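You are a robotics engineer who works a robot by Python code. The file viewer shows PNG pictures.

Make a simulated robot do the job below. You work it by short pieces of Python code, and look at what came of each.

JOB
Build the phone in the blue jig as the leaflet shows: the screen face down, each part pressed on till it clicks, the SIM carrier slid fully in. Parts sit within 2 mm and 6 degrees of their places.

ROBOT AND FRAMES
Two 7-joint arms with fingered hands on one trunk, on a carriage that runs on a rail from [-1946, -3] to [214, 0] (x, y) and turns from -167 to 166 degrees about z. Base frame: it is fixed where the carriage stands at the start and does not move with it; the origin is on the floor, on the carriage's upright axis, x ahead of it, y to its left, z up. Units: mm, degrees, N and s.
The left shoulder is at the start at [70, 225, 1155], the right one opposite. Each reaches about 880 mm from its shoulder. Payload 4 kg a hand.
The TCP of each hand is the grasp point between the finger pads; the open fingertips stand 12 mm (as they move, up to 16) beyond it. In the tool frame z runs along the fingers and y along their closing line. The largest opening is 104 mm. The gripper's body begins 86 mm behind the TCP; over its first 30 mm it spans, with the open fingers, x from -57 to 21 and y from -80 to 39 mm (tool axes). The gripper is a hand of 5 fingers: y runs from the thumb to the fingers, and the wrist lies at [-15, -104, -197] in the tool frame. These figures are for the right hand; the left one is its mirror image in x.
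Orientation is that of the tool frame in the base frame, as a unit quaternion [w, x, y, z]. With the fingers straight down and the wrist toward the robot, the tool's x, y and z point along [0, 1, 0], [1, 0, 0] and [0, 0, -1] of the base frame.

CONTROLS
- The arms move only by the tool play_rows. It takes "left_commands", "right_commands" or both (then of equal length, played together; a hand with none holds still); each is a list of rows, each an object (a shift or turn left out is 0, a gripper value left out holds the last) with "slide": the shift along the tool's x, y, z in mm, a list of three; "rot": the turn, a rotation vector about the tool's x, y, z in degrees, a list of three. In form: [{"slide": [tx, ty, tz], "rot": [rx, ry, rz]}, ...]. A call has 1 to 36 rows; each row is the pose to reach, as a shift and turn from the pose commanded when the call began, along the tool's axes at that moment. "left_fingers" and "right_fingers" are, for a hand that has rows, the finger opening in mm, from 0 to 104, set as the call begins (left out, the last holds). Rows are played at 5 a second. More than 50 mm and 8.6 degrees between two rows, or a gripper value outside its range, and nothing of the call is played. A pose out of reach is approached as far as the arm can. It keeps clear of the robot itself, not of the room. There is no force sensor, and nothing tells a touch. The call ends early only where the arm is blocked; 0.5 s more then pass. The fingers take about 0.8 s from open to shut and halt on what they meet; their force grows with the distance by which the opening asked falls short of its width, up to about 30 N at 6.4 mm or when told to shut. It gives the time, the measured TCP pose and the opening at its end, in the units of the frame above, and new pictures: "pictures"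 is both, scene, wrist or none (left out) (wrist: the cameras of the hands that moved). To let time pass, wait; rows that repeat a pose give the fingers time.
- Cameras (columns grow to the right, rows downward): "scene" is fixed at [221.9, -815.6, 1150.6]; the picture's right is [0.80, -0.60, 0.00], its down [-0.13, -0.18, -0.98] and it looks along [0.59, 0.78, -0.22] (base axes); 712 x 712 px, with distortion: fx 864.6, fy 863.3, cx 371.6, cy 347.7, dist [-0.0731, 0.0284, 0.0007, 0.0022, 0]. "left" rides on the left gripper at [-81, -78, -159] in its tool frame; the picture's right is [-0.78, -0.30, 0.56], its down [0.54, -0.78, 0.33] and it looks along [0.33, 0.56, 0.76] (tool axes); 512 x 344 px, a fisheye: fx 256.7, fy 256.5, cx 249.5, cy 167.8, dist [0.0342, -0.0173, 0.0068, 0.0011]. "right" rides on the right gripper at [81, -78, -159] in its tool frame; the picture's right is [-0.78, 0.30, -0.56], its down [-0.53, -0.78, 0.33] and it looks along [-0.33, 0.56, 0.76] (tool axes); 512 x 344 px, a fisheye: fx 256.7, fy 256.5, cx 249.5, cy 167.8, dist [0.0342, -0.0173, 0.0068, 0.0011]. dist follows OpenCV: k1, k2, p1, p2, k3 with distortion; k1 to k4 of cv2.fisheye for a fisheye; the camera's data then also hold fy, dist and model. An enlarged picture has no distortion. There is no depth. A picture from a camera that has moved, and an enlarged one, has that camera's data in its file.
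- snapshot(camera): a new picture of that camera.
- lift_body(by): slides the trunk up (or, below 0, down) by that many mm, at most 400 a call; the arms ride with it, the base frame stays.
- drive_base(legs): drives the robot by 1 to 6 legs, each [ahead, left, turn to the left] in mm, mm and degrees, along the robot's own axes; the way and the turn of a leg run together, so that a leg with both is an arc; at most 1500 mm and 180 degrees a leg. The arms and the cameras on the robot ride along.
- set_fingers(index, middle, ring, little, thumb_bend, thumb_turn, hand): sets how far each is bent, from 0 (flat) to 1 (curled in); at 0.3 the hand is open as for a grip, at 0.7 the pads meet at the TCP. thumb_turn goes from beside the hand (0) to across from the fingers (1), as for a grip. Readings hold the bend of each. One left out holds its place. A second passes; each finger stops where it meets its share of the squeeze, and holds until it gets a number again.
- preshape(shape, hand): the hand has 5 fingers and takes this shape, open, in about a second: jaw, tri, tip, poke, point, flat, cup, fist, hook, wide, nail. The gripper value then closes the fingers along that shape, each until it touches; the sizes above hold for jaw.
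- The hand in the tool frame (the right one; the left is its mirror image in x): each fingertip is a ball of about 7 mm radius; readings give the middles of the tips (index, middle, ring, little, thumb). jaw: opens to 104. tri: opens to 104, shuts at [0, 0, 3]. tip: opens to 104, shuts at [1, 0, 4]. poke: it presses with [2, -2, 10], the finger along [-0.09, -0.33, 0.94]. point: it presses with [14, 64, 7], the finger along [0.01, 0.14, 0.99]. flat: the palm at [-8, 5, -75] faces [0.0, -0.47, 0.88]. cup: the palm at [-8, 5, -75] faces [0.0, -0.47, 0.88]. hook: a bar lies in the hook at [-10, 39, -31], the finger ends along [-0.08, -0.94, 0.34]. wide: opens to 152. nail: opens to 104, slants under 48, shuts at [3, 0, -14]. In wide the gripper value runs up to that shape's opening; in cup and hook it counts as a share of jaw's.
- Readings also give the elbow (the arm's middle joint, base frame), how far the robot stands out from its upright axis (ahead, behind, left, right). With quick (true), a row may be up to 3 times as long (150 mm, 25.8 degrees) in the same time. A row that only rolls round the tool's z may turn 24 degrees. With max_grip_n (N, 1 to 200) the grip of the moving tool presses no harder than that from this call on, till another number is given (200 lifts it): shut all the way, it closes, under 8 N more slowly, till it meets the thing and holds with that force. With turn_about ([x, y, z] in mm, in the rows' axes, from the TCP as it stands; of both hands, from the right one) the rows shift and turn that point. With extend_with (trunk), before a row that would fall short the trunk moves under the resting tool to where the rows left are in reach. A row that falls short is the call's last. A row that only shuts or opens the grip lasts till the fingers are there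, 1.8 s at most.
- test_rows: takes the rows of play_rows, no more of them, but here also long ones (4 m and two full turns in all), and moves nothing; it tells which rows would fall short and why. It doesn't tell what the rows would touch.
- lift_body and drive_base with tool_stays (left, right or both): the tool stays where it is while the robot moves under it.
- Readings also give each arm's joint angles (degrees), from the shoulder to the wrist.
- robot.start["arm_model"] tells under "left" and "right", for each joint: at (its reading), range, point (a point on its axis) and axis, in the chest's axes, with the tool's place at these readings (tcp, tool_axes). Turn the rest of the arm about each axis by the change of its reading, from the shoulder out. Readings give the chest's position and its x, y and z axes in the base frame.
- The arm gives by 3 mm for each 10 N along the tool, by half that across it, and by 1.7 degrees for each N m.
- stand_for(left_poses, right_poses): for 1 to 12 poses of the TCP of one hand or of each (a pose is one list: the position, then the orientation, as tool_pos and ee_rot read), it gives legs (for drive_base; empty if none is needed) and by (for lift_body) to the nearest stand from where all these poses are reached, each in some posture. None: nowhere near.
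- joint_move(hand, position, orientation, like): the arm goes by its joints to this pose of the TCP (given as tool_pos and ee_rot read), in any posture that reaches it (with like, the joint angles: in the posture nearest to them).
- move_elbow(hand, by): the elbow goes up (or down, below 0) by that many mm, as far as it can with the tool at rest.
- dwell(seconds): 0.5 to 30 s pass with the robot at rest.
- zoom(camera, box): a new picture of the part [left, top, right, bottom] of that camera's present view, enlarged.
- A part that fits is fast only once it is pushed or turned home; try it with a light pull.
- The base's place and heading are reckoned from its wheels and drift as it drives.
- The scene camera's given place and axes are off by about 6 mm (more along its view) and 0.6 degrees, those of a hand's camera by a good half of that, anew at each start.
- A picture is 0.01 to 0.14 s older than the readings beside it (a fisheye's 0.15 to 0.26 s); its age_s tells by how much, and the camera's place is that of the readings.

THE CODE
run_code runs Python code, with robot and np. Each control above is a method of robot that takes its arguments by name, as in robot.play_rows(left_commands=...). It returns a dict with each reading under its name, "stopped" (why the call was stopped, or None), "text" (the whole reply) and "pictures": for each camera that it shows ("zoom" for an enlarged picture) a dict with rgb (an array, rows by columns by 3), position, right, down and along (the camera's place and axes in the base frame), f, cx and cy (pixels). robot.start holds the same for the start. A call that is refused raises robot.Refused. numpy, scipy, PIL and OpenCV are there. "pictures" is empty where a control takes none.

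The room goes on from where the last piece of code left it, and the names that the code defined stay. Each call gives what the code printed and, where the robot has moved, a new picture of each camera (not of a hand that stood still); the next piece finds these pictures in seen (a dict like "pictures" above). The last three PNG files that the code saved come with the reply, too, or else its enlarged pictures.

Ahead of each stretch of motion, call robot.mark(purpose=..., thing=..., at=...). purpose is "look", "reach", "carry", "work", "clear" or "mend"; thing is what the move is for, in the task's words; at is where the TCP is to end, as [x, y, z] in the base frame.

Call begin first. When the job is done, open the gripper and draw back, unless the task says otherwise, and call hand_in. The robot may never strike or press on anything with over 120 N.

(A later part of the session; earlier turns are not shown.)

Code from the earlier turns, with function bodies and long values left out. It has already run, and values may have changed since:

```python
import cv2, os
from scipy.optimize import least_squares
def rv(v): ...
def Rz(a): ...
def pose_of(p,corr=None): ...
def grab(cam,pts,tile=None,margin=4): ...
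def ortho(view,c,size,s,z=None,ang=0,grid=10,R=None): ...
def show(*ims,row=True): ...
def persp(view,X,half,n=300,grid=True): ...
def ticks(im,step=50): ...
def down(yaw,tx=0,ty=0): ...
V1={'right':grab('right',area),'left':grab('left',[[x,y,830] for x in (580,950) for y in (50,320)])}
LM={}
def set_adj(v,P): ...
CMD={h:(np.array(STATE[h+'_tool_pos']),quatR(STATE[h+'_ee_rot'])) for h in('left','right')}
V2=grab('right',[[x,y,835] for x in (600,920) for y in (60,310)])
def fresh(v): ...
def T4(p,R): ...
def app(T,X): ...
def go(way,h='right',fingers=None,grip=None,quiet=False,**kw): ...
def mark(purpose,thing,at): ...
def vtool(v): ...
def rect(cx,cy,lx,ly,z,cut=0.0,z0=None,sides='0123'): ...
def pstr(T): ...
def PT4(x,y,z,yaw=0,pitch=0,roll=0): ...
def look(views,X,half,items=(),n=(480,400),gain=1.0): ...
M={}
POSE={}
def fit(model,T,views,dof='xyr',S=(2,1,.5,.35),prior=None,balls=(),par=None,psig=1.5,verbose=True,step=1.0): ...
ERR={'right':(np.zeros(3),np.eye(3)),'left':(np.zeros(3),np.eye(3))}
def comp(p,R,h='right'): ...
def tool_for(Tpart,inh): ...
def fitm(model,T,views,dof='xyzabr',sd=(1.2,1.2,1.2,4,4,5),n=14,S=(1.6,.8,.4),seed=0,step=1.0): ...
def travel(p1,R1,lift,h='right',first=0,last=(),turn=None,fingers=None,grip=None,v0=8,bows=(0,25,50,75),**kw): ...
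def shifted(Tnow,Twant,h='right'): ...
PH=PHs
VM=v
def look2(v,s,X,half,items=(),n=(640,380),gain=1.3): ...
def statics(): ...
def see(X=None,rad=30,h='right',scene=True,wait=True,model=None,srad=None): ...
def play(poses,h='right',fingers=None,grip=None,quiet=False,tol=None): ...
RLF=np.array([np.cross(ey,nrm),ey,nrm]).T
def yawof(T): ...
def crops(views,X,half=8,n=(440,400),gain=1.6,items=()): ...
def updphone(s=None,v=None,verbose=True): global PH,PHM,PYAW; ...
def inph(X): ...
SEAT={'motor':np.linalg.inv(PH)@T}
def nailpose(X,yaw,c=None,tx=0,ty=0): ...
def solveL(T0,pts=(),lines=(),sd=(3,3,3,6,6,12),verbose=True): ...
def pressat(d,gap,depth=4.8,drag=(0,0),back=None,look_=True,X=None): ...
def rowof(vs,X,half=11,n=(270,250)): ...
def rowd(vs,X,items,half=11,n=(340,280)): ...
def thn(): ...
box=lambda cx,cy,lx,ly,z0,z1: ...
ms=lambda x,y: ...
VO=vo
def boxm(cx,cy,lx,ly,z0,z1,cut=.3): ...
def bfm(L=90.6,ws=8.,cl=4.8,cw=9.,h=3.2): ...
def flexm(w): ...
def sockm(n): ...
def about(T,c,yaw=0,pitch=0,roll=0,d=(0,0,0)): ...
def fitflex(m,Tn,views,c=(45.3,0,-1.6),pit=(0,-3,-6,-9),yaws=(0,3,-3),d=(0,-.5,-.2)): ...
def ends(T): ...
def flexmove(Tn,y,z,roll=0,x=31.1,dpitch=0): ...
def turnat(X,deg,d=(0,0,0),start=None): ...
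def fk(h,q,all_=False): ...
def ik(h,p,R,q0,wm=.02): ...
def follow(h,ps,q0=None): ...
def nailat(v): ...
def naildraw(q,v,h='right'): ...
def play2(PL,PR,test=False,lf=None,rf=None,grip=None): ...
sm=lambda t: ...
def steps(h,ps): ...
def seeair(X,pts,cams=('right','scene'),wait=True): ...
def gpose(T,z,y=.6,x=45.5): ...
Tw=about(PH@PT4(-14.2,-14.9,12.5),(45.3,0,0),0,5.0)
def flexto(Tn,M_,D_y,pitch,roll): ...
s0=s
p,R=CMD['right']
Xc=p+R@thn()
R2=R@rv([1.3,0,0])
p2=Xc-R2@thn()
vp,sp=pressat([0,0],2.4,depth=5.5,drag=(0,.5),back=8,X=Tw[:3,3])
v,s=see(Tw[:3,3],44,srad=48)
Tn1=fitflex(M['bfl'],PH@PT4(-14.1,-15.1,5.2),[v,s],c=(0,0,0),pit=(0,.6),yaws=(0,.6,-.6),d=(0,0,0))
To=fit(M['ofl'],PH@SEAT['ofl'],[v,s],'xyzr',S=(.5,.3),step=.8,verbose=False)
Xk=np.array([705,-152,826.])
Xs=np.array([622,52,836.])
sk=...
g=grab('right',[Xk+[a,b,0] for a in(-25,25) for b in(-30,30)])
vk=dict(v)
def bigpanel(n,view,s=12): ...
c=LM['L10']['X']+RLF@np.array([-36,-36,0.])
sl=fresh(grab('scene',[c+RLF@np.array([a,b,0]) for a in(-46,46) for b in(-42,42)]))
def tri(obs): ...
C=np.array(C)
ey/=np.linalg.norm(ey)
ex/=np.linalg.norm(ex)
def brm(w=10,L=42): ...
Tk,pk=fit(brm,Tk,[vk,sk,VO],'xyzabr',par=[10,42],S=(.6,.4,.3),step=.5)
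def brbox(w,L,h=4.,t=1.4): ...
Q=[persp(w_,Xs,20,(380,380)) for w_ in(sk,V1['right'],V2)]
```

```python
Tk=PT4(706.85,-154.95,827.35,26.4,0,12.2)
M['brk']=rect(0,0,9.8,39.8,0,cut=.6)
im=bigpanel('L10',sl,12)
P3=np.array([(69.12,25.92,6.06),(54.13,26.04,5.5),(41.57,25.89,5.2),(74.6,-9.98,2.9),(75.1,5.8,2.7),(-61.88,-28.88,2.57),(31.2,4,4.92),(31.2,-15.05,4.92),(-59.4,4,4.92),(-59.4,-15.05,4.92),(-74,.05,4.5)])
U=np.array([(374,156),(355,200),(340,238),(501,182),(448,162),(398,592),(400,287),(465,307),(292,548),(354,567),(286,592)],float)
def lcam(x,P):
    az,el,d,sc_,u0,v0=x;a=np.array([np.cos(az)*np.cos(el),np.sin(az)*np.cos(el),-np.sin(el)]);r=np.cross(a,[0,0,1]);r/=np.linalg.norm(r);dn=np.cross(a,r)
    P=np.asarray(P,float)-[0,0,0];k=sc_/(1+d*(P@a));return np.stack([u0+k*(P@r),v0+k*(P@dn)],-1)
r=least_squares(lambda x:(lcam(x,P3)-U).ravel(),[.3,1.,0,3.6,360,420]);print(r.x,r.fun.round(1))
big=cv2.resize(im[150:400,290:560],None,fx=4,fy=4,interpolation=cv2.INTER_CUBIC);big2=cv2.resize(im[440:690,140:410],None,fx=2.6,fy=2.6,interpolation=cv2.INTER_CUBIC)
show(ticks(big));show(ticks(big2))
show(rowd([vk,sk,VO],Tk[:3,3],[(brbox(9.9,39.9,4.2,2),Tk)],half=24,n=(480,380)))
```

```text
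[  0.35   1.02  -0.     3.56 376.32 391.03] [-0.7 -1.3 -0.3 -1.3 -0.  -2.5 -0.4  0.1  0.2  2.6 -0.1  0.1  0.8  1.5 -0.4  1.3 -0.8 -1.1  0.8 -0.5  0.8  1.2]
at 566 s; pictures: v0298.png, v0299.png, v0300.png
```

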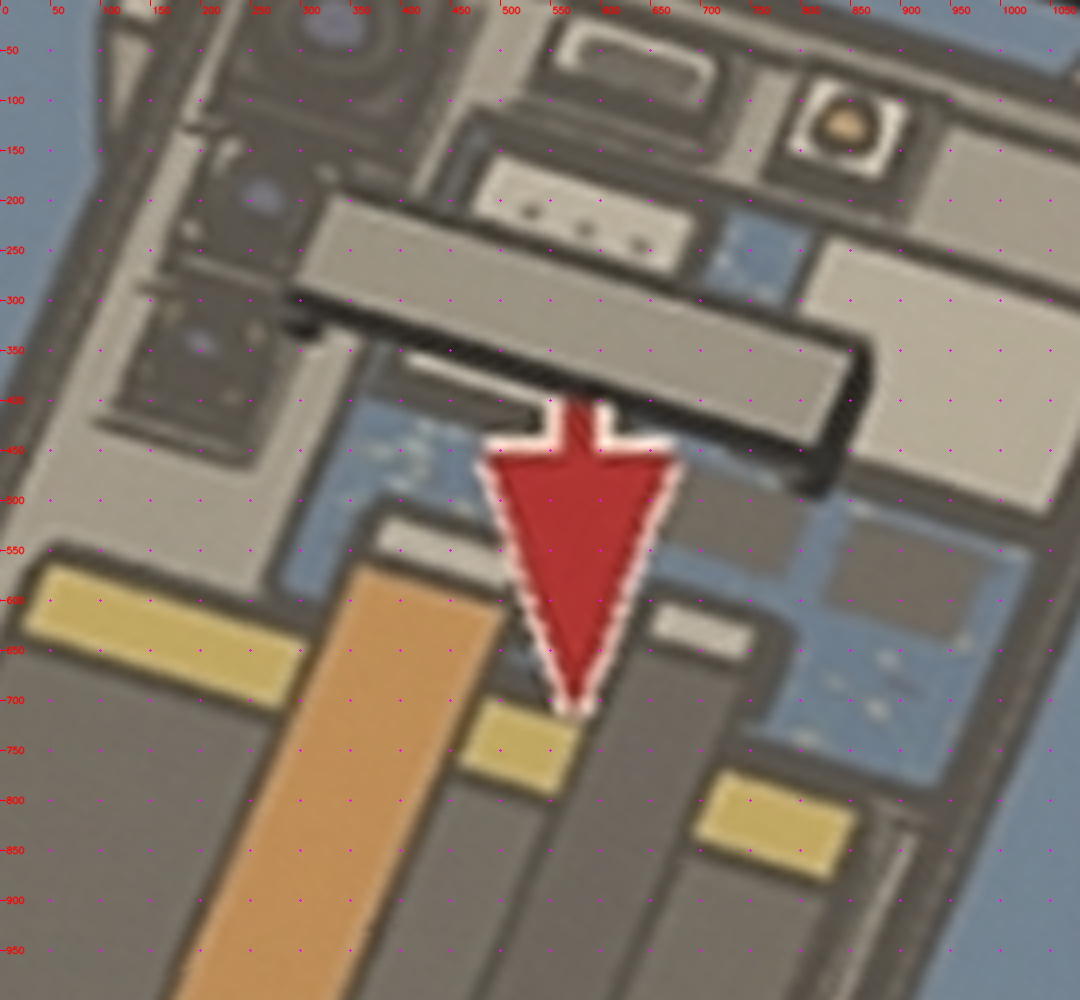

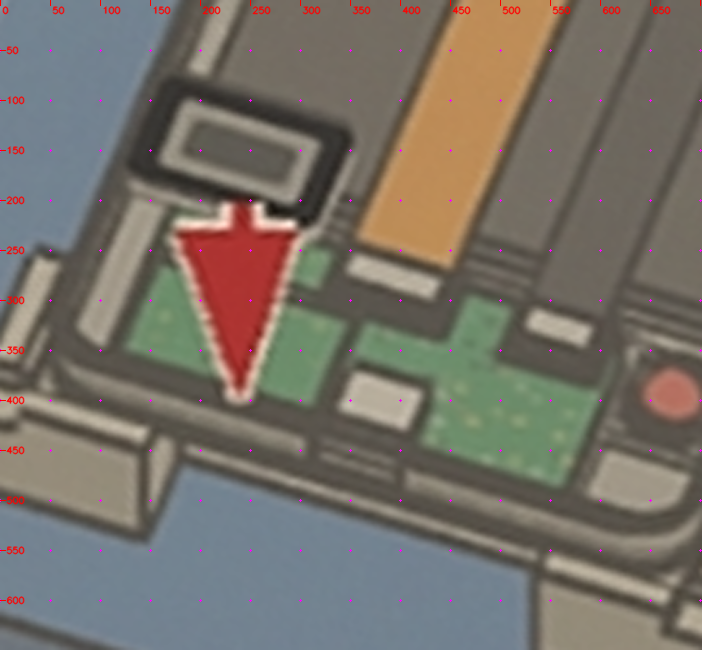

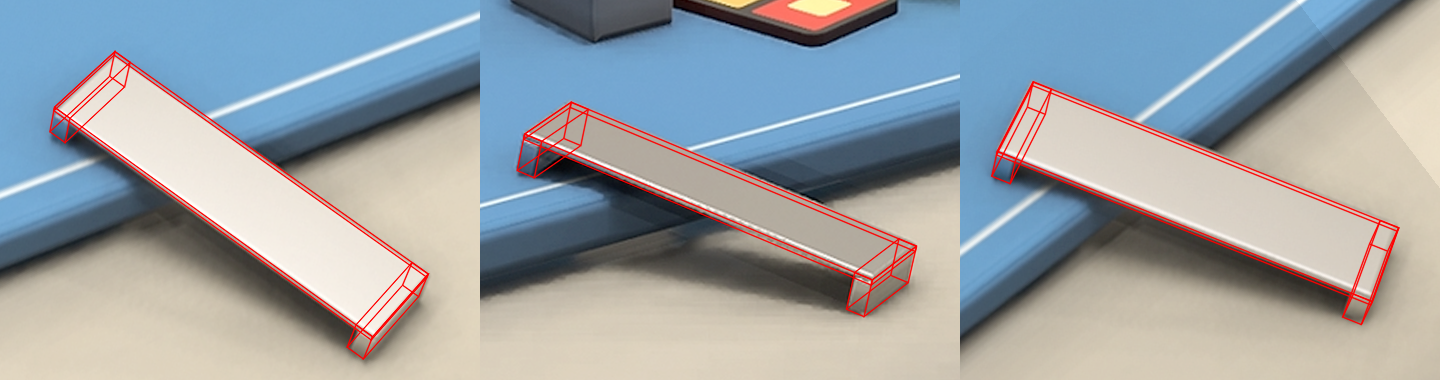

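```python
POSE['brk']=Tk;NW=np.array([1.9,.3,-6.3])
def gp(T,Xl,c,yaw=90,tx=0,ty=0): Rb=down(yaw,tx,ty);G=T@T4(np.array(Xl,float)-Rb@c,Rb);return G[:3,3],G[:3,:3]
pg,Rg=gp(Tk,[0,0,-2.2],NW,tx=1);print(Rg.round(2))
mark('reach','bracket',pg)
ERR['right']=(np.array([-.5,.3,-.8]),np.eye(3))
travel(*comp(pg+Tk[:3,2]*26,Rg),882,first=6,last=[comp(pg+Tk[:3,2]*9,Rg)+(7,)],fingers=41)
v,s=see(Tk[:3,3],28)
Tk1=fit(M['brk'],Tk,[v,s],'xyr',S=(.7,.4,.3),step=.5)
pv,Rv=vtool(v);print('nail in part',app(np.linalg.inv(Tk),pv+Rv@NW),app(np.linalg.inv(Tk1),pv+Rv@NW))
look2(v,s,Tk[:3,3]+[0,0,4],36,items=[(brbox(9.9,39.9,4.2,2),Tk)],n=(680,460),gain=1.1)
```

```text
[[-0.9  -0.44 -0.09]
 [-0.44  0.88  0.17]
 [ 0.    0.19 -0.98]]
t 569.2 right at [ 711.  -155.3  828.9] err [ 1.72 -0.44  0.34] rot err [-0.19 -0.18 -0.15] w 41.1 tips [1.5, 28.0, -14.4] [1.0, -27.7, -15.0]
edges 250 in 137 marks 7 e [-0.08 -0.   -0.03 -0.28  0.37 -0.09]
tool [ 710.61 -155.32  828.54] err [ 1.34 -0.46 -0.02] rot [-0.3  -0.28 -0.24] w 41.1 [[1.5, 28.0, -14.4], [1.0, -27.7, -15.0]]
fit p [707.08 -154.57 827.40] yaw 26.7 pitch -0.1 roll 12.2 pts [174, 188] in [119, 153] med 0.05 
nail in part [ 1.29 -1.25  7.87] [ 0.9  -1.49  7.87]
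at 570 s; pictures: scene, right, v0301.png
```

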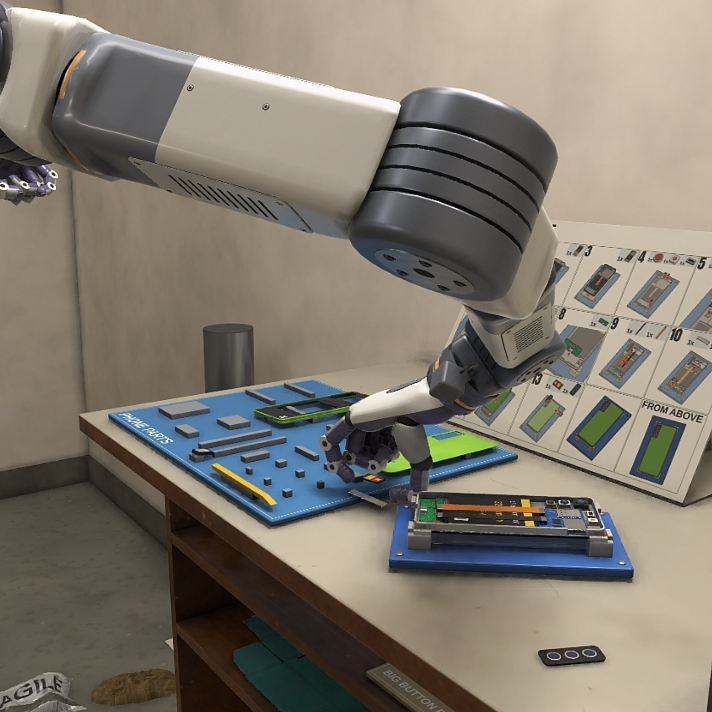

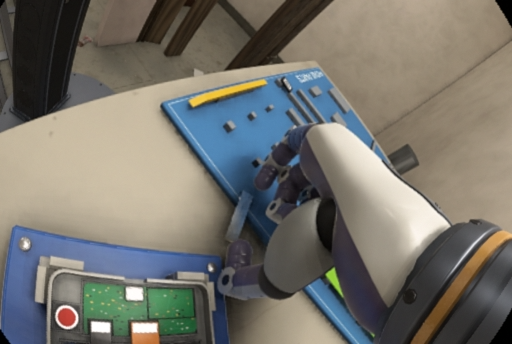

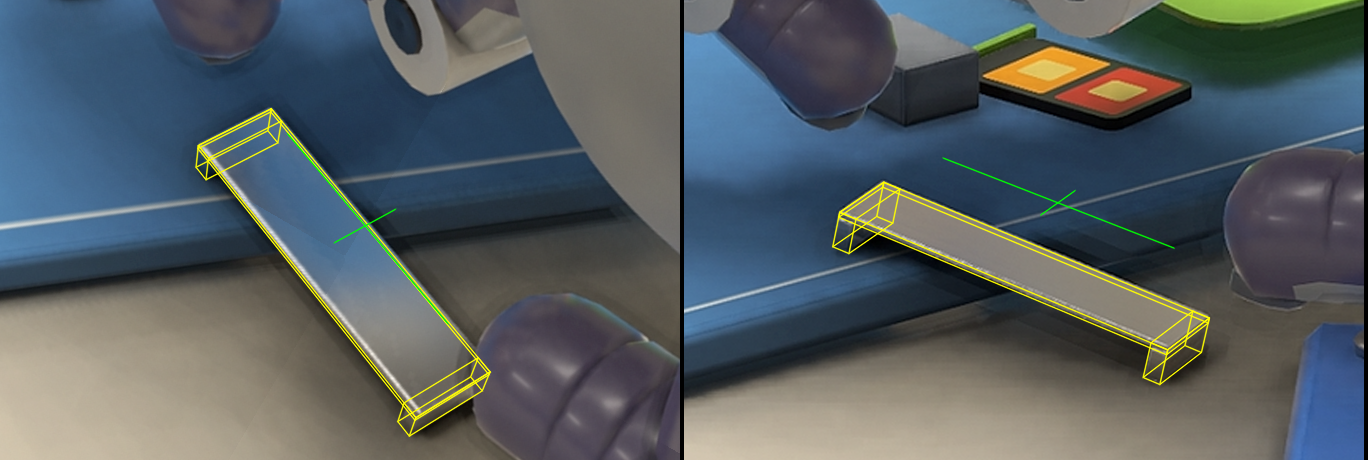

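```python
Xj=np.array([725,-198,829.])
sj2=fresh(grab('scene',[Xj+[a,b,c] for a in(-30,30) for b in(-30,30) for c in(-12,25)]))
g=grab('right',[Xj+[a,b,0] for a in(-25,25) for b in(-25,25)]);v2=dict(v);v2['tiles']=v['tiles']+g['tiles'];set_adj(v2,pose_of(v['raw']))
look([v2,sj2],Xj,34,items=[(statics(),np.eye(4))],n=(680,520),gain=1.1)
show(ortho(vk,[715,-185,829],(110,110),6,grid=10))
```

```text
at 570 s; pictures: v0302.png, v0303.png
```

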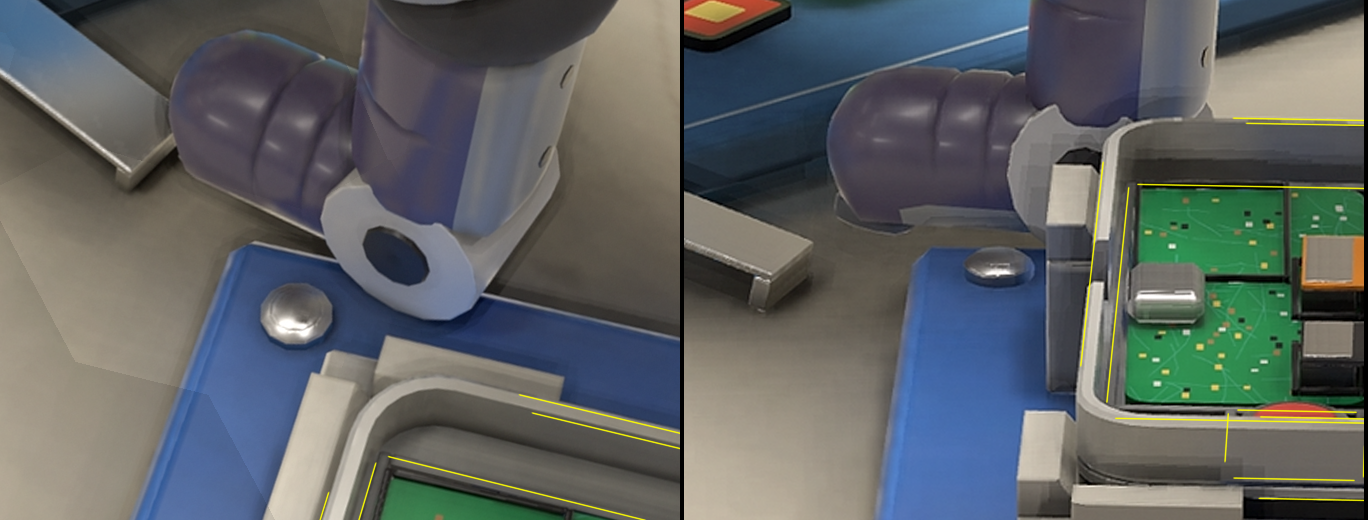

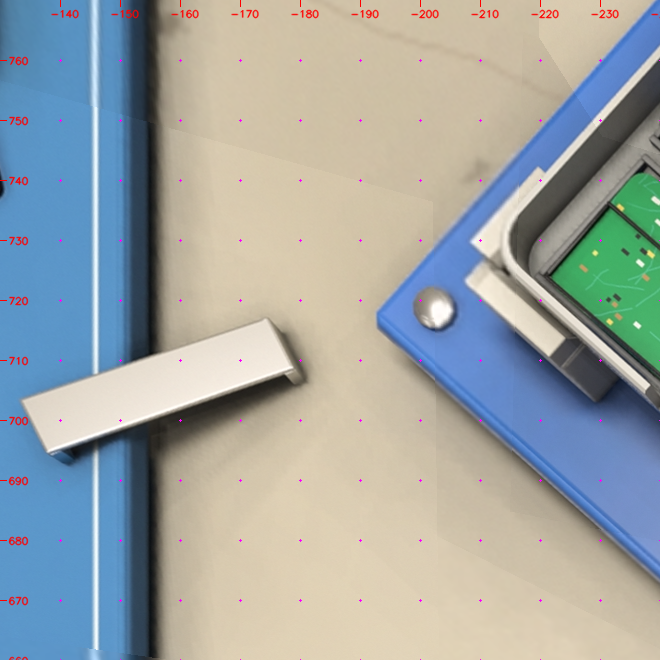

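```python
Tk=PT4(706.95,-154.8,827.37,26.5,0,12.2)
IN=np.array([1.5,26.8,-6.8]);Pv=app(Tk,[0,-19,-2])
Xi=app(Tk,[10.6,18.,0]);Xi[2]=829.0
p1,R1=nailpose(Xi,116.5,IN,tx=-1)
mark('work','bracket',p1)
ERR['right']=(np.array([.8,-.2,-.5]),np.eye(3))
p1,R1=comp(p1,R1)
way=[(p1+[0,0,5],R1,5),(p1,R1,2)]+[turnat(Pv,a,start=(p1,R1))+(2.5,) for a in(4,8,12,16,20.5)]
print([round(inph(p+R@[9,-52,-19])[1],1) for p,R,_ in way],[round((p+R@[0,-52,-10.5])[2],1) for p,R,_ in way])
go(way,quiet=True)
v,s=see(Tk[:3,3],30)
Tg=T4(Pv,Rz(17))@T4(-Pv,np.eye(3))@Tk
Tk1=fitm(M['brk'],Tg,[v,s],'xyr',sd=(1.5,1.5,0,0,0,3),n=12,step=.5)
look2(v,s,Tk[:3,3]+[0,0,2],36,items=[(brbox(9.9,39.9,4.2,2),Tk1)],n=(680,460),gain=1.1)
```

```text
[np.float64(61.5), np.float64(61.5), np.float64(64.4), np.float64(67.3), np.float64(70.3), np.float64(73.3), np.float64(76.6)] [np.float64(836.8), np.float64(831.8), np.float64(831.8), np.float64(831.8), np.float64(831.8), np.float64(831.8), np.float64(831.8)]
edges 320 in 166 marks 10 e [ 0.02  0.07 -0.03 -0.33  0.32 -0.12]
tool [ 716.96 -155.28  821.2 ] err [ 1.11  0.82 -1.03] rot [ 0.08 -0.21  0.07] w 41.3 [[1.5, 28.0, -14.4], [1.0, -27.7, -15.0]]
scores [129, 129, 124, 120, 119]
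fit p [701.90 -158.48 827.37] yaw 48.0 pitch -1.0 roll 12.2 pts [145, 188] in [117, 160] med 0.06
at 573 s; pictures: scene, right, v0304.png
```

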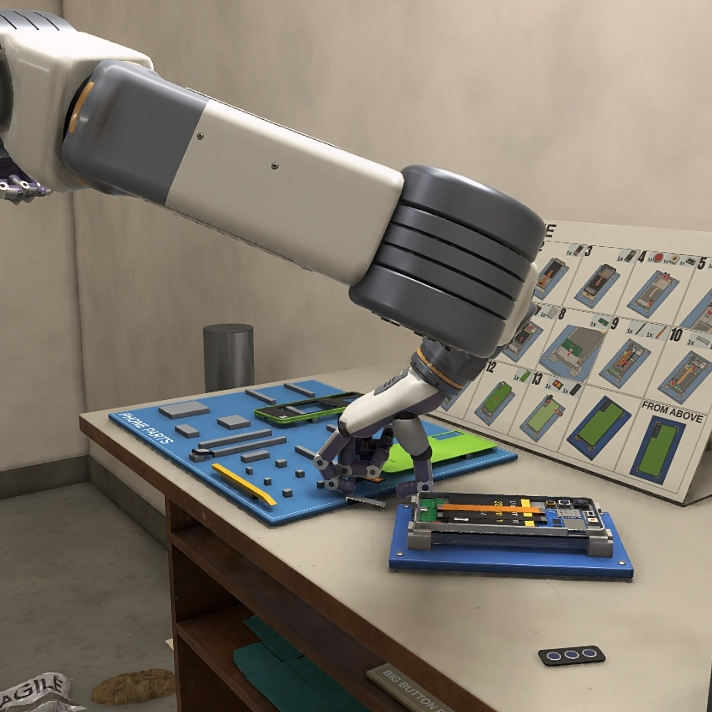

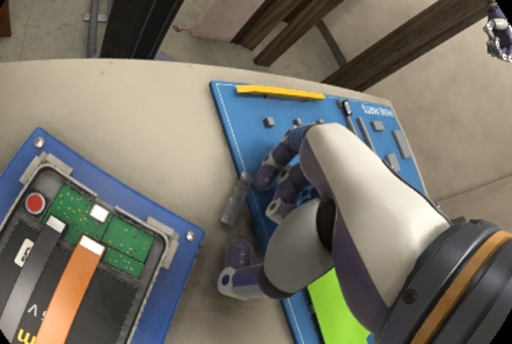

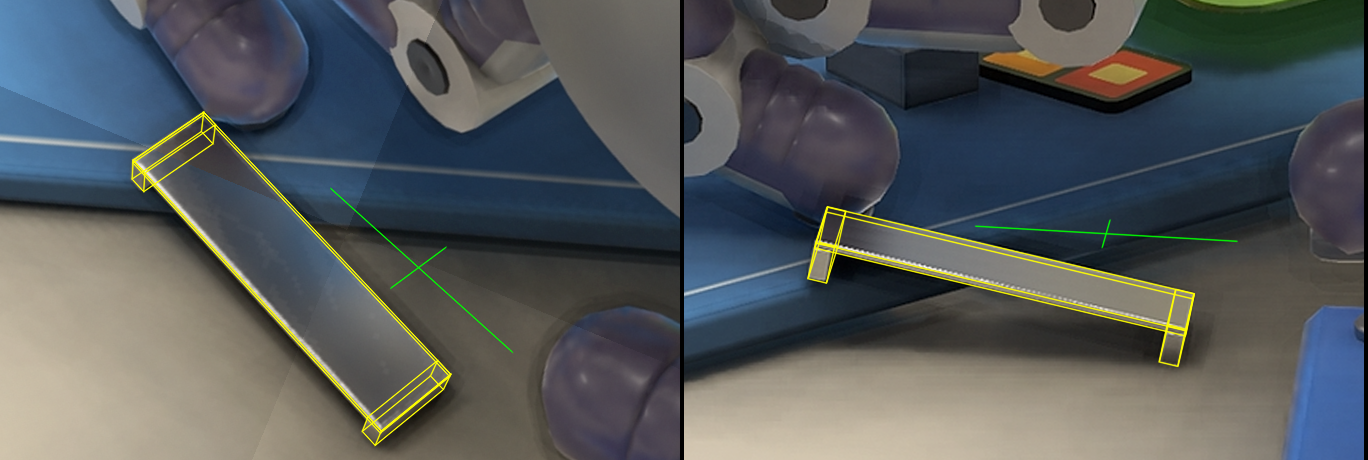

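```python
Tk=PT4(*Tk1[:3,3],yawof(Tk1),0,12.2);POSE['brk']=Tk
NW=np.array([1.6,0,-6.3])
pg,Rg=gp(Tk,[0,0,-2.1],NW,tx=1)
mark('reach','bracket',pg)
p,R=CMD['right'];nz=Tk[:3,2]
go([(p+Tk[:3,0]*1.5+[0,0,3],R,3),comp(pg+nz*6,Rg)+(4,),comp(pg+nz*3,Rg)+(3,),comp(pg,Rg)+(1.6,)],quiet=True,wmax=4)
v,s=see(Tk[:3,3],30)
Tk1=fit(M['brk'],Tk,[v,s],'xyr',S=(.7,.4,.3),step=.5)
pv,Rv=vtool(v);print('nail in part',app(np.linalg.inv(Tk1),pv+Rv@NW))
look2(v,s,Tk[:3,3]+[0,0,2],36,items=[(brbox(9.9,39.9,4.2,2),Tk1)],n=(680,460),gain=1.2)
show(rowd([s],app(Tk,[0,21,-1]),[],half=10,n=(560,420)),rowd([s],app(Tk,[0,-21,-1]),[],half=10,n=(560,420)))
```

```text
edges 260 in 156 marks 4 e [-0.21 -0.09  0.09  0.95  0.93 -0.37]
tool [ 701.53 -156.38  819.64] err [ 0.91  0.61 -0.54] rot [-0.19 -0.33 -0.11] w 41.3 [[1.5, 28.0, -14.4], [1.0, -27.7, -15.0]]
fit p [702.05 -158.10 827.40] yaw 47.1 pitch 0.2 roll 12.2 pts [132, 188] in [79, 152] med 0.08 
nail in part [-0.66 -0.01 -1.61]
at 576 s; pictures: scene, right, v0305.png, v0306.png
```

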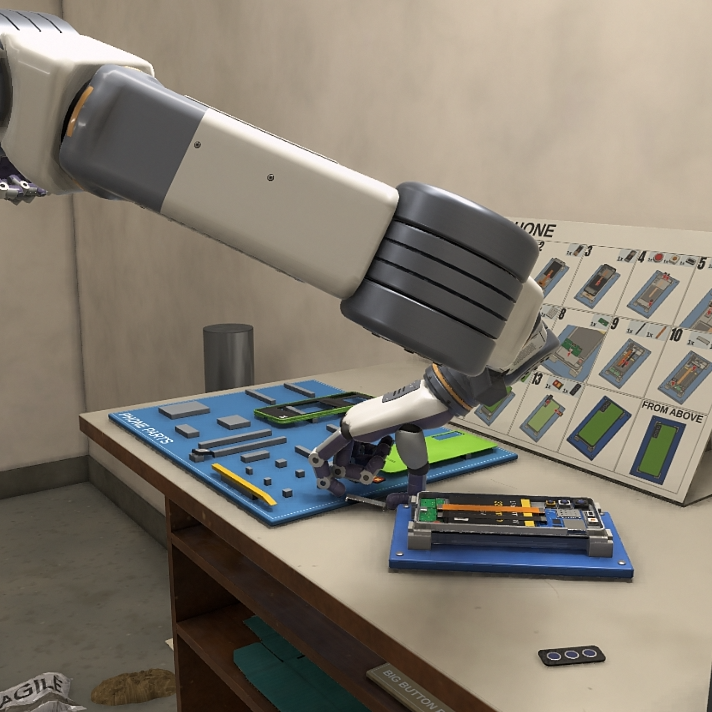

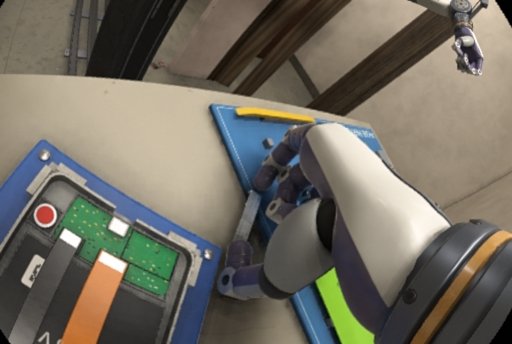

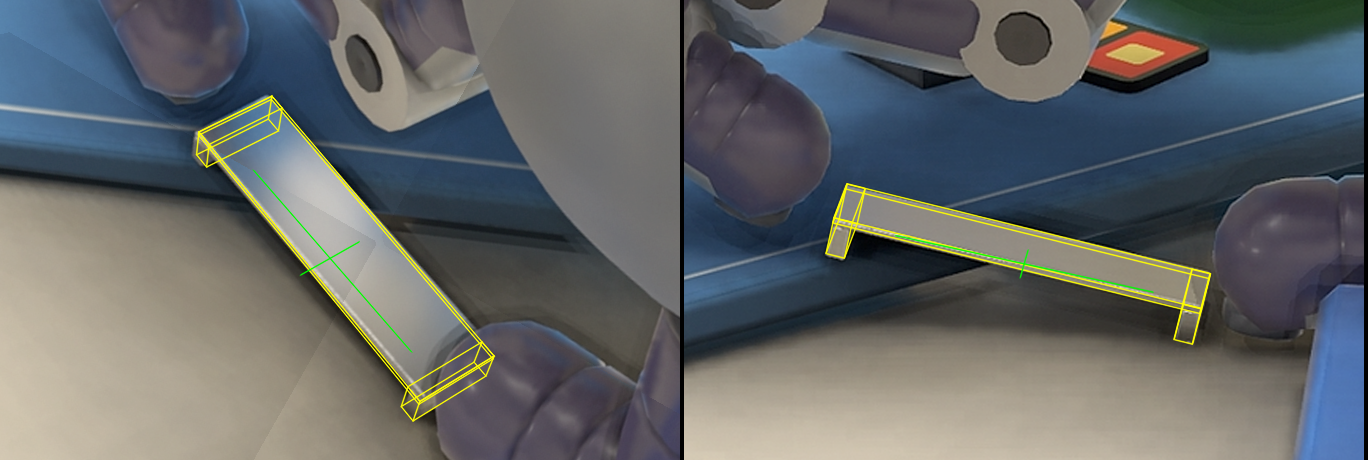

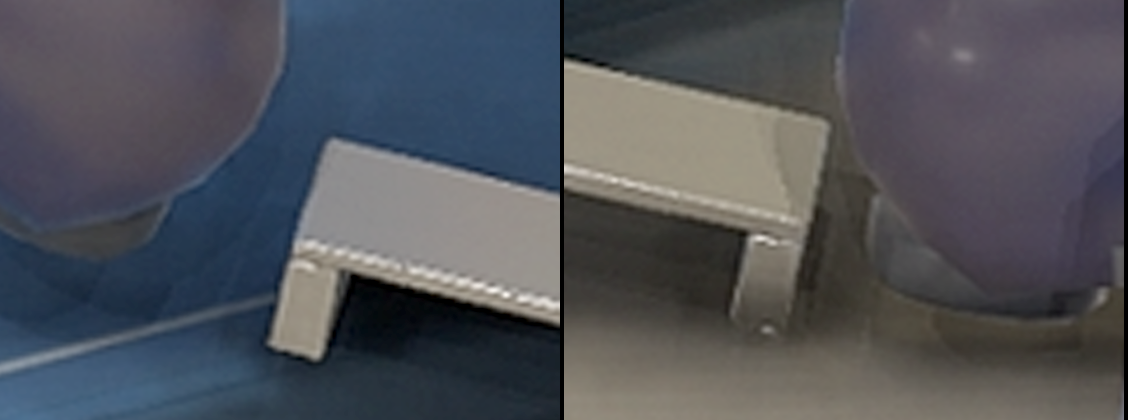

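```python
INH=np.linalg.inv(T4(*vtool(v)))@Tk1
play([CMD['right']]*3,fingers=0,grip=4.5)
mark('carry','bracket',app(PH,[33,-5.5,-1]))
p,R=CMD['right'];go([(p+[0,0,3],R,1.5),(p+[0,0,14],R,5)],quiet=True)
v,s=see(Tk[:3,3]+[0,0,14],30)
Tn=T4(*vtool(v))@INH
Tn1=fitm(M['brk'],Tn,[v,s],'xyzabr',sd=(.7,.7,.5,1.5,3,2),n=12,S=(1.,.6,.35),step=.5)
print('in hand',pstr(np.linalg.inv(Tn)@Tn1))
look2(v,s,Tn[:3,3],30,items=[(brbox(9.9,39.9,4.2,2),Tn1)],n=(680,460),gain=1.2)
```

```text
t 577.1 right at [ 700.5 -157.2  820.5] err [-0.12 -0.21  0.33] rot err [-0.08 -0.21 -0.24] w 34.3 tips [1.5, 24.2, -13.8] [0.5, -25.4, -14.9]
edges 260 in 163 marks 4 e [-0.14 -0.05  0.12  0.2  -0.32  0.39]
tool [ 701.7 -156.5  834.2] err [1.08 0.49 0.03] rot [-0.17 -0.33 -0.12] w 33.4 [[1.6, 24.0, -12.2], [0.5, -25.4, -14.9]]
scores [129, 129, 107, 105, 105]
fit p [702.36 -157.63 840.95] yaw 50.2 pitch -0.1 roll 11.4 pts [136, 155] in [129, 155] med 0.04 
in hand p [0.54 0.08 -1.05] yaw 3.1 pitch 0.4 roll -0.8
at 579 s; pictures: scene, right, v0307.png
```

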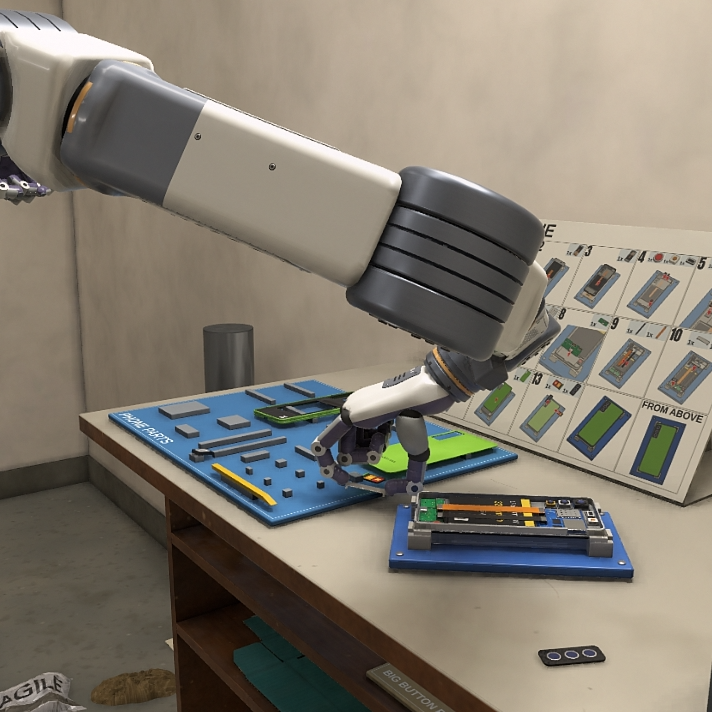

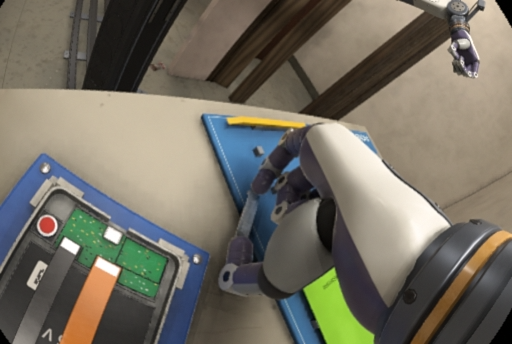

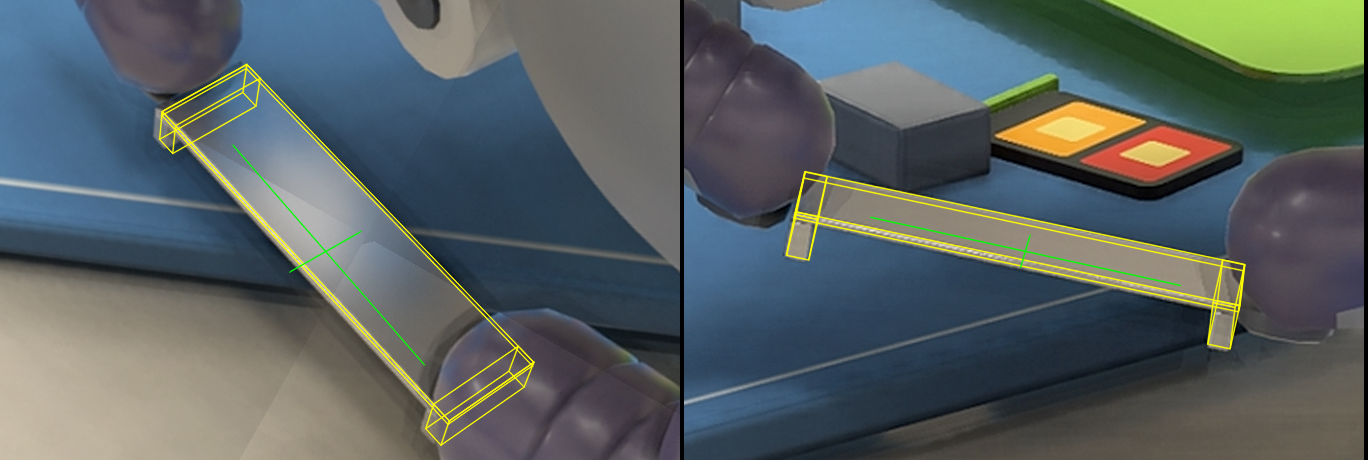

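```python
INH=np.linalg.inv(T4(*vtool(v)))@Tn1
Tw=PH@PT4(31.2,-5.5,11.5)
pt,Rt=tool_for(Tw,INH);print(np.degrees(np.arctan2(Rt[1,1],Rt[0,1])),Rt[:,2])
mark('carry','bracket',pt-[0,0,4])
ERR['right']=(np.array([-.4,-.2,-.9]),np.eye(3))
travel(*comp(pt+[0,0,8],Rt),878,first=24,v0=12,last=[comp(pt,Rt)+(4,)],vmax=26,wmax=7)
v,s=see(Tw[:3,3],32);updphone(s)
Tn=T4(*vtool(v))@INH
Tn1=fitm(M['brk'],Tn,[v,s],'xyzabr',sd=(.7,.7,.5,1.5,3,2),n=12,S=(1.,.6,.35),step=.5)
for T in(Tn,Tn1): print(pstr(np.linalg.inv(PH)@T))
look2(v,s,Tn[:3,3]-[0,0,3],30,items=[(brbox(9.9,39.9,4.2,2),Tn1),(M['ofl'],PH@SEAT['ofl']),(M['bfl'],PH@SEAT['bfl'])],n=(680,460),gain=1.2)
```

```text
45.667692470566195 [-0.   -0.01 -1.  ]
t 583.4 right at [ 769.5 -329.2  854.4] err [-1.9   0.31  0.59] rot err [ 0.19 -0.2   0.18] w 33.6 tips [2.1, 23.9, -13.9] [2.1, -26.2, -13.3]
edges 673 in 396 marks 26 e [ 0.01  0.06 -0.    0.31 -0.66 -0.48]
tool [ 770.33 -329.88  853.31] err [-1.07 -0.37 -0.49] rot [ 0.06 -0.12  0.18] w 33.6 [[2.1, 23.9, -13.9], [3.6, -25.9, -14.0]]
phone moved p [0.04 0.08 0.00] yaw 0.0 pitch 0.0 roll 0.0 | from first p [-0.05 0.19 0.00] yaw -0.0 pitch 0.0 roll 0.0
scores [70, 70, 69, 67, 66]
fit p [767.41 -328.25 863.63] yaw -46.0 pitch -7.6 roll -2.9 pts [142, 30] in [121, 28] med 0.02 
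p [30.77 -6.19 11.91] yaw 0.1 pitch -0.1 roll 0.1
p [27.95 -7.04 15.36] yaw -4.0 pitch -7.6 roll -2.9
at 584 s; pictures: scene, right, v0308.png
```

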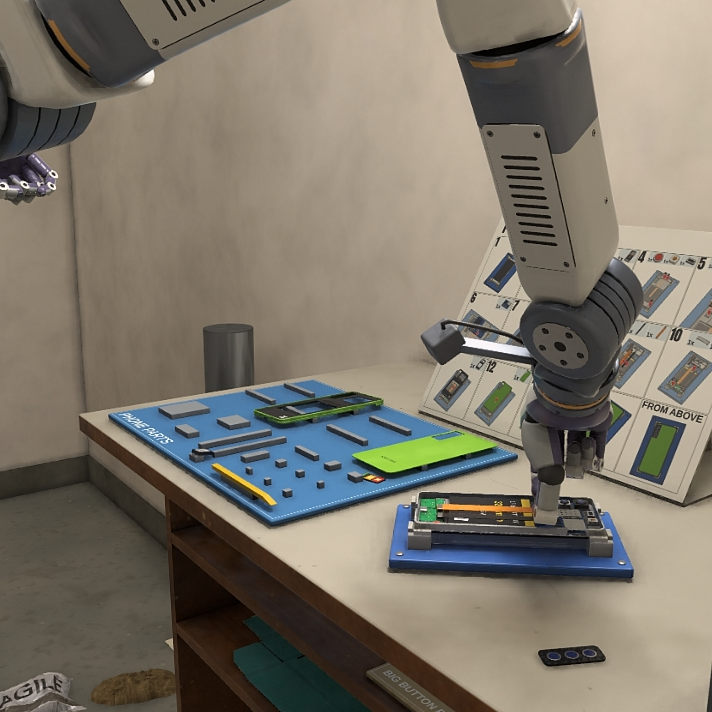

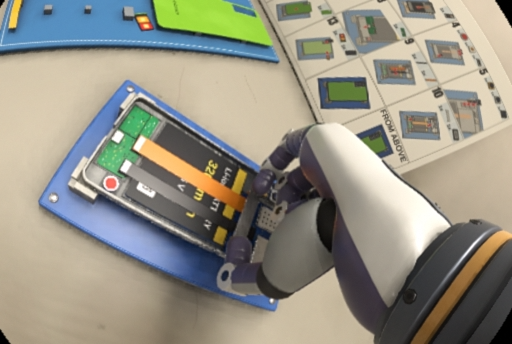

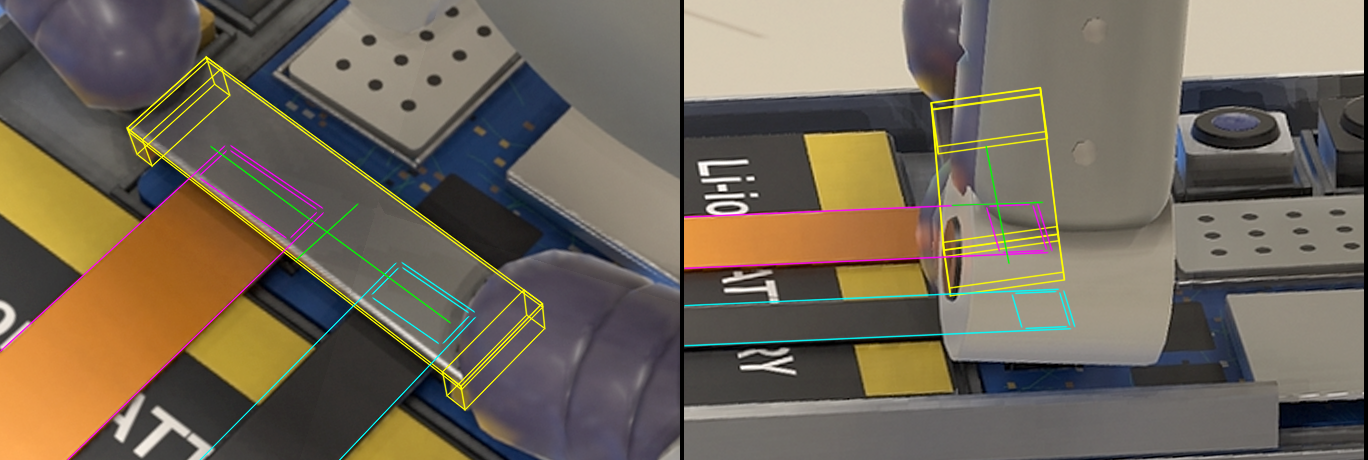

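```python
Tn1=fitm(M['brk'],Tn,[v],'xyr',sd=(.7,.7,0,0,0,3),n=12,S=(1.,.6,.35),step=.5)
print(pstr(np.linalg.inv(PH)@Tn1))
Q=crops([v],Tn1[:3,3],24,n=(1100,820),gain=1.5,items=[(brbox(9.9,39.9,4.2,2),Tn1)])
```

```text
scores [68, 66, 66, 66, 42]
fit p [769.11 -329.71 860.17] yaw -44.7 pitch -0.0 roll 0.1 pts [147] in [145] med 0.02 
p [30.18 -6.99 11.91] yaw -2.7 pitch -0.0 roll 0.1
at 584 s; pictures: v0309.png
```

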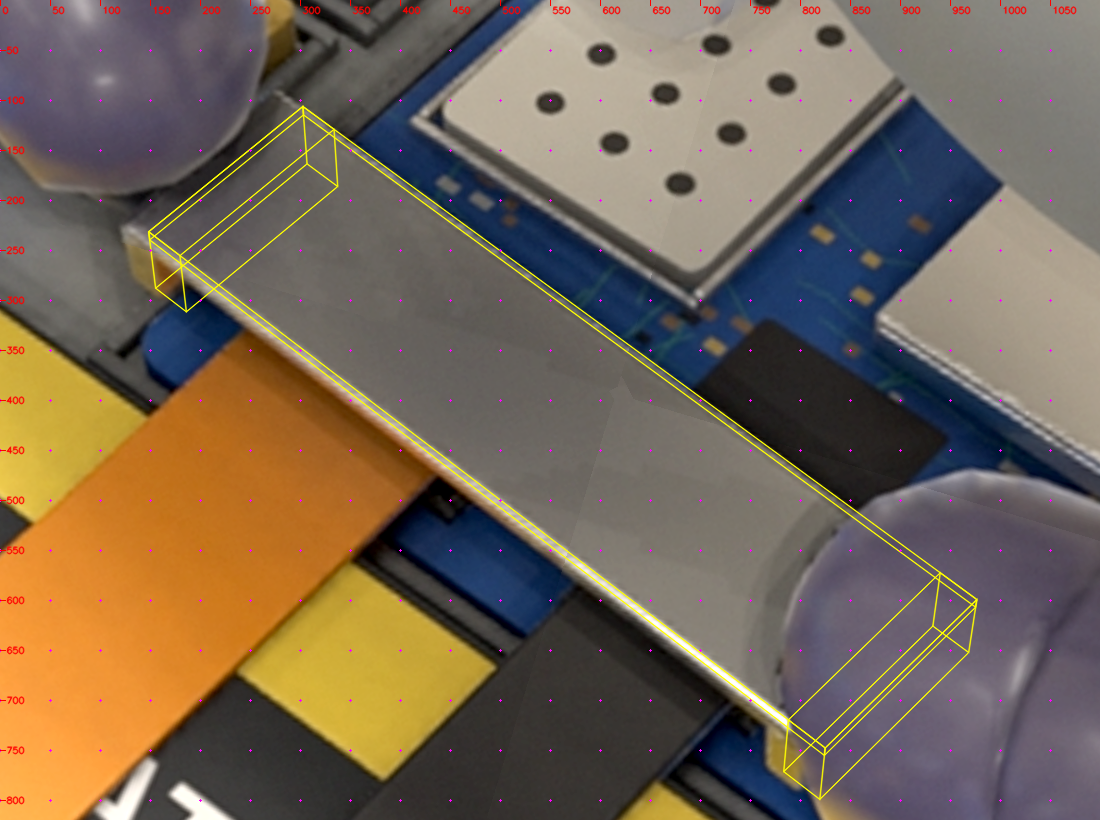

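```python
q=Q[0]
Tn1=solveL(Tn1,pts=[(q,(5,20,0),(279,91)),(q,(-5,20,0),(123,229)),(q,(-5,-18,-.6),(766,728))],lines=[(q,(5,20,0),(5,-20,0),[(400,177),(700,387),(850,498)])],sd=(3,3,.3,1,1,5))
print(pstr(np.linalg.inv(PH)@Tn1))
INH=np.linalg.inv(T4(*vtool(v)))@Tn1
go([shifted(Tn1,PH@PT4(31.2,-5.6,9.5,0,0,-1))+(1.6,),shifted(Tn1,PH@PT4(31.2,-5.6,7.9,0,0,-1.5))+(1.3,)],quiet=True)
v,s=see(Tw[:3,3],32)
Tn=T4(*vtool(v))@INH;print(pstr(np.linalg.inv(PH)@Tn))
Q=crops([v],Tn[:3,3],26,n=(1100,820),gain=1.5,items=[(brbox(10,40,4.2,2),Tn)])
look([s],Tn[:3,3],26,items=[(brbox(10,40,4.2,2),Tn)],n=(680,460))
```

```text
solved p [769.46 -328.88 860.47] yaw -44.1 pitch -2.9 roll 0.6 res [ 0.02  0.03  0.11 -0.13  0.22 -0.34 -0.06 -0.31 -0.22]
p [29.89 -6.13 12.20] yaw -2.2 pitch -2.9 roll 0.6
edges 699 in 452 marks 27 e [ 0.02 -0.07 -0.01  0.02 -0.94 -0.3 ]
tool [ 771.28 -330.06  848.68] err [-1.04 -0.19 -0.72] rot [-0.19 -0.07 -0.23] w 33.6 [[2.0, 23.6, -13.8], [2.7, -26.3, -14.1]]
p [31.07 -5.38 7.61] yaw -0.4 pitch -0.1 roll -1.7
at 586 s; pictures: scene, right, v0310.png, v0311.png
```

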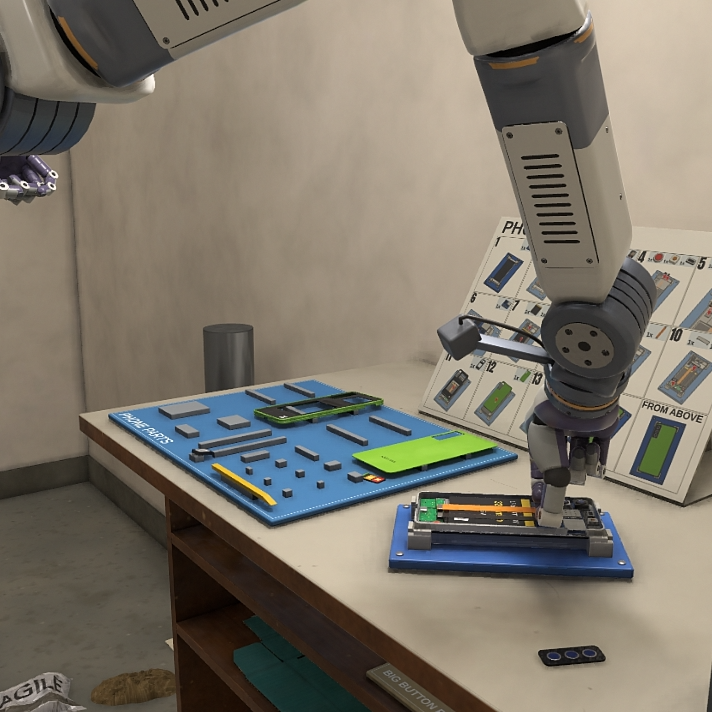

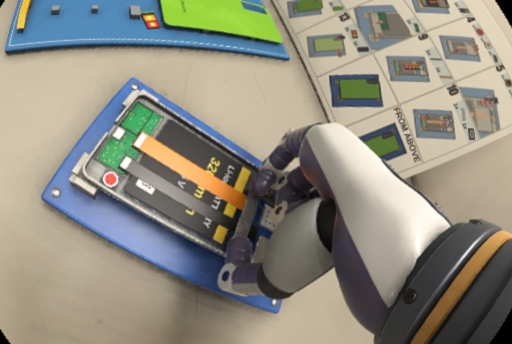

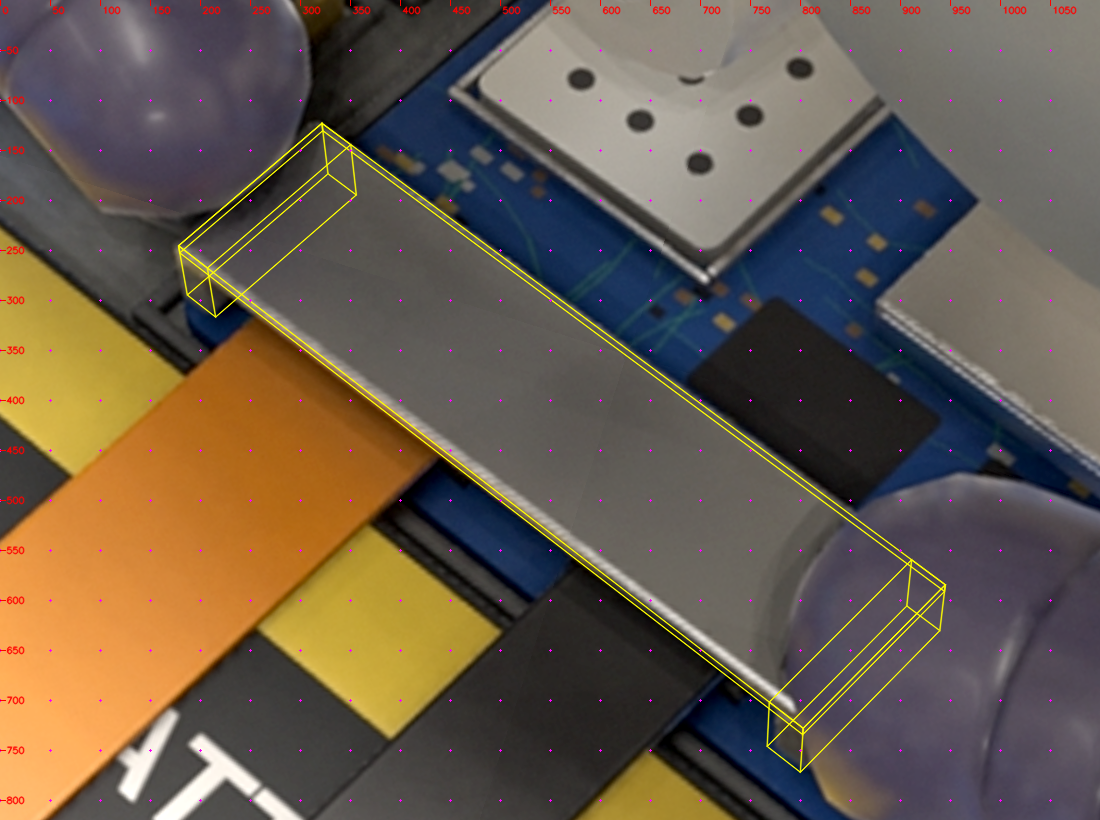

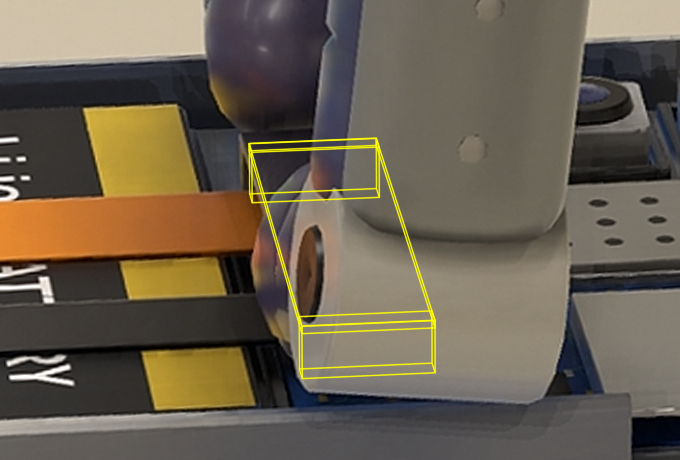

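```python
q1=Q[0];Q=crops([s],app(Tn,[-5,18,-2]),7,n=(700,600),gain=1.7,items=[(brbox(10,40,4.2,2),Tn)])
```

```text
at 586 s; pictures: v0312.png
```

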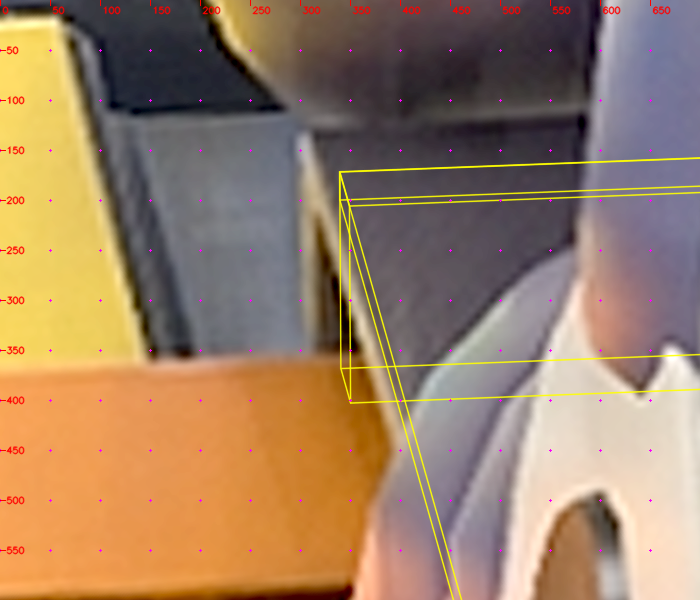

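```python
q2=Q[0]
Tn1=solveL(Tn,pts=[(q2,(-5,20,0),(302,128)),(q1,(-5,20,0),(175,246)),(q1,(5,20,0),(322,124))],lines=[(q2,(-5,20,0),(5,20,0),[(580,116)]),(q2,(-5,20,-.2),(-5,-20,-.2),[(395,445)]),(q1,(5,20,0),(5,-20,0),[(500,254),(700,401),(850,511)]),(q1,(-5,20,0),(-5,-20,0),[(600,566),(780,704)])],sd=(2,2,2,2,2,4))
print(pstr(np.linalg.inv(PH)@Tn1))
```

```text
solved p [769.86 -329.16 857.45] yaw -42.2 pitch 0.5 roll -2.6 res [ 0.09 -0.07  0.03  0.06 -0.09  0.04 -0.01  0.11 -0.05  0.03  0.08 -0.11 -0.05]
p [30.38 -6.08 9.18] yaw -0.3 pitch 0.5 roll -2.6
at 586 s; pictures: none, as the robot has not moved
```

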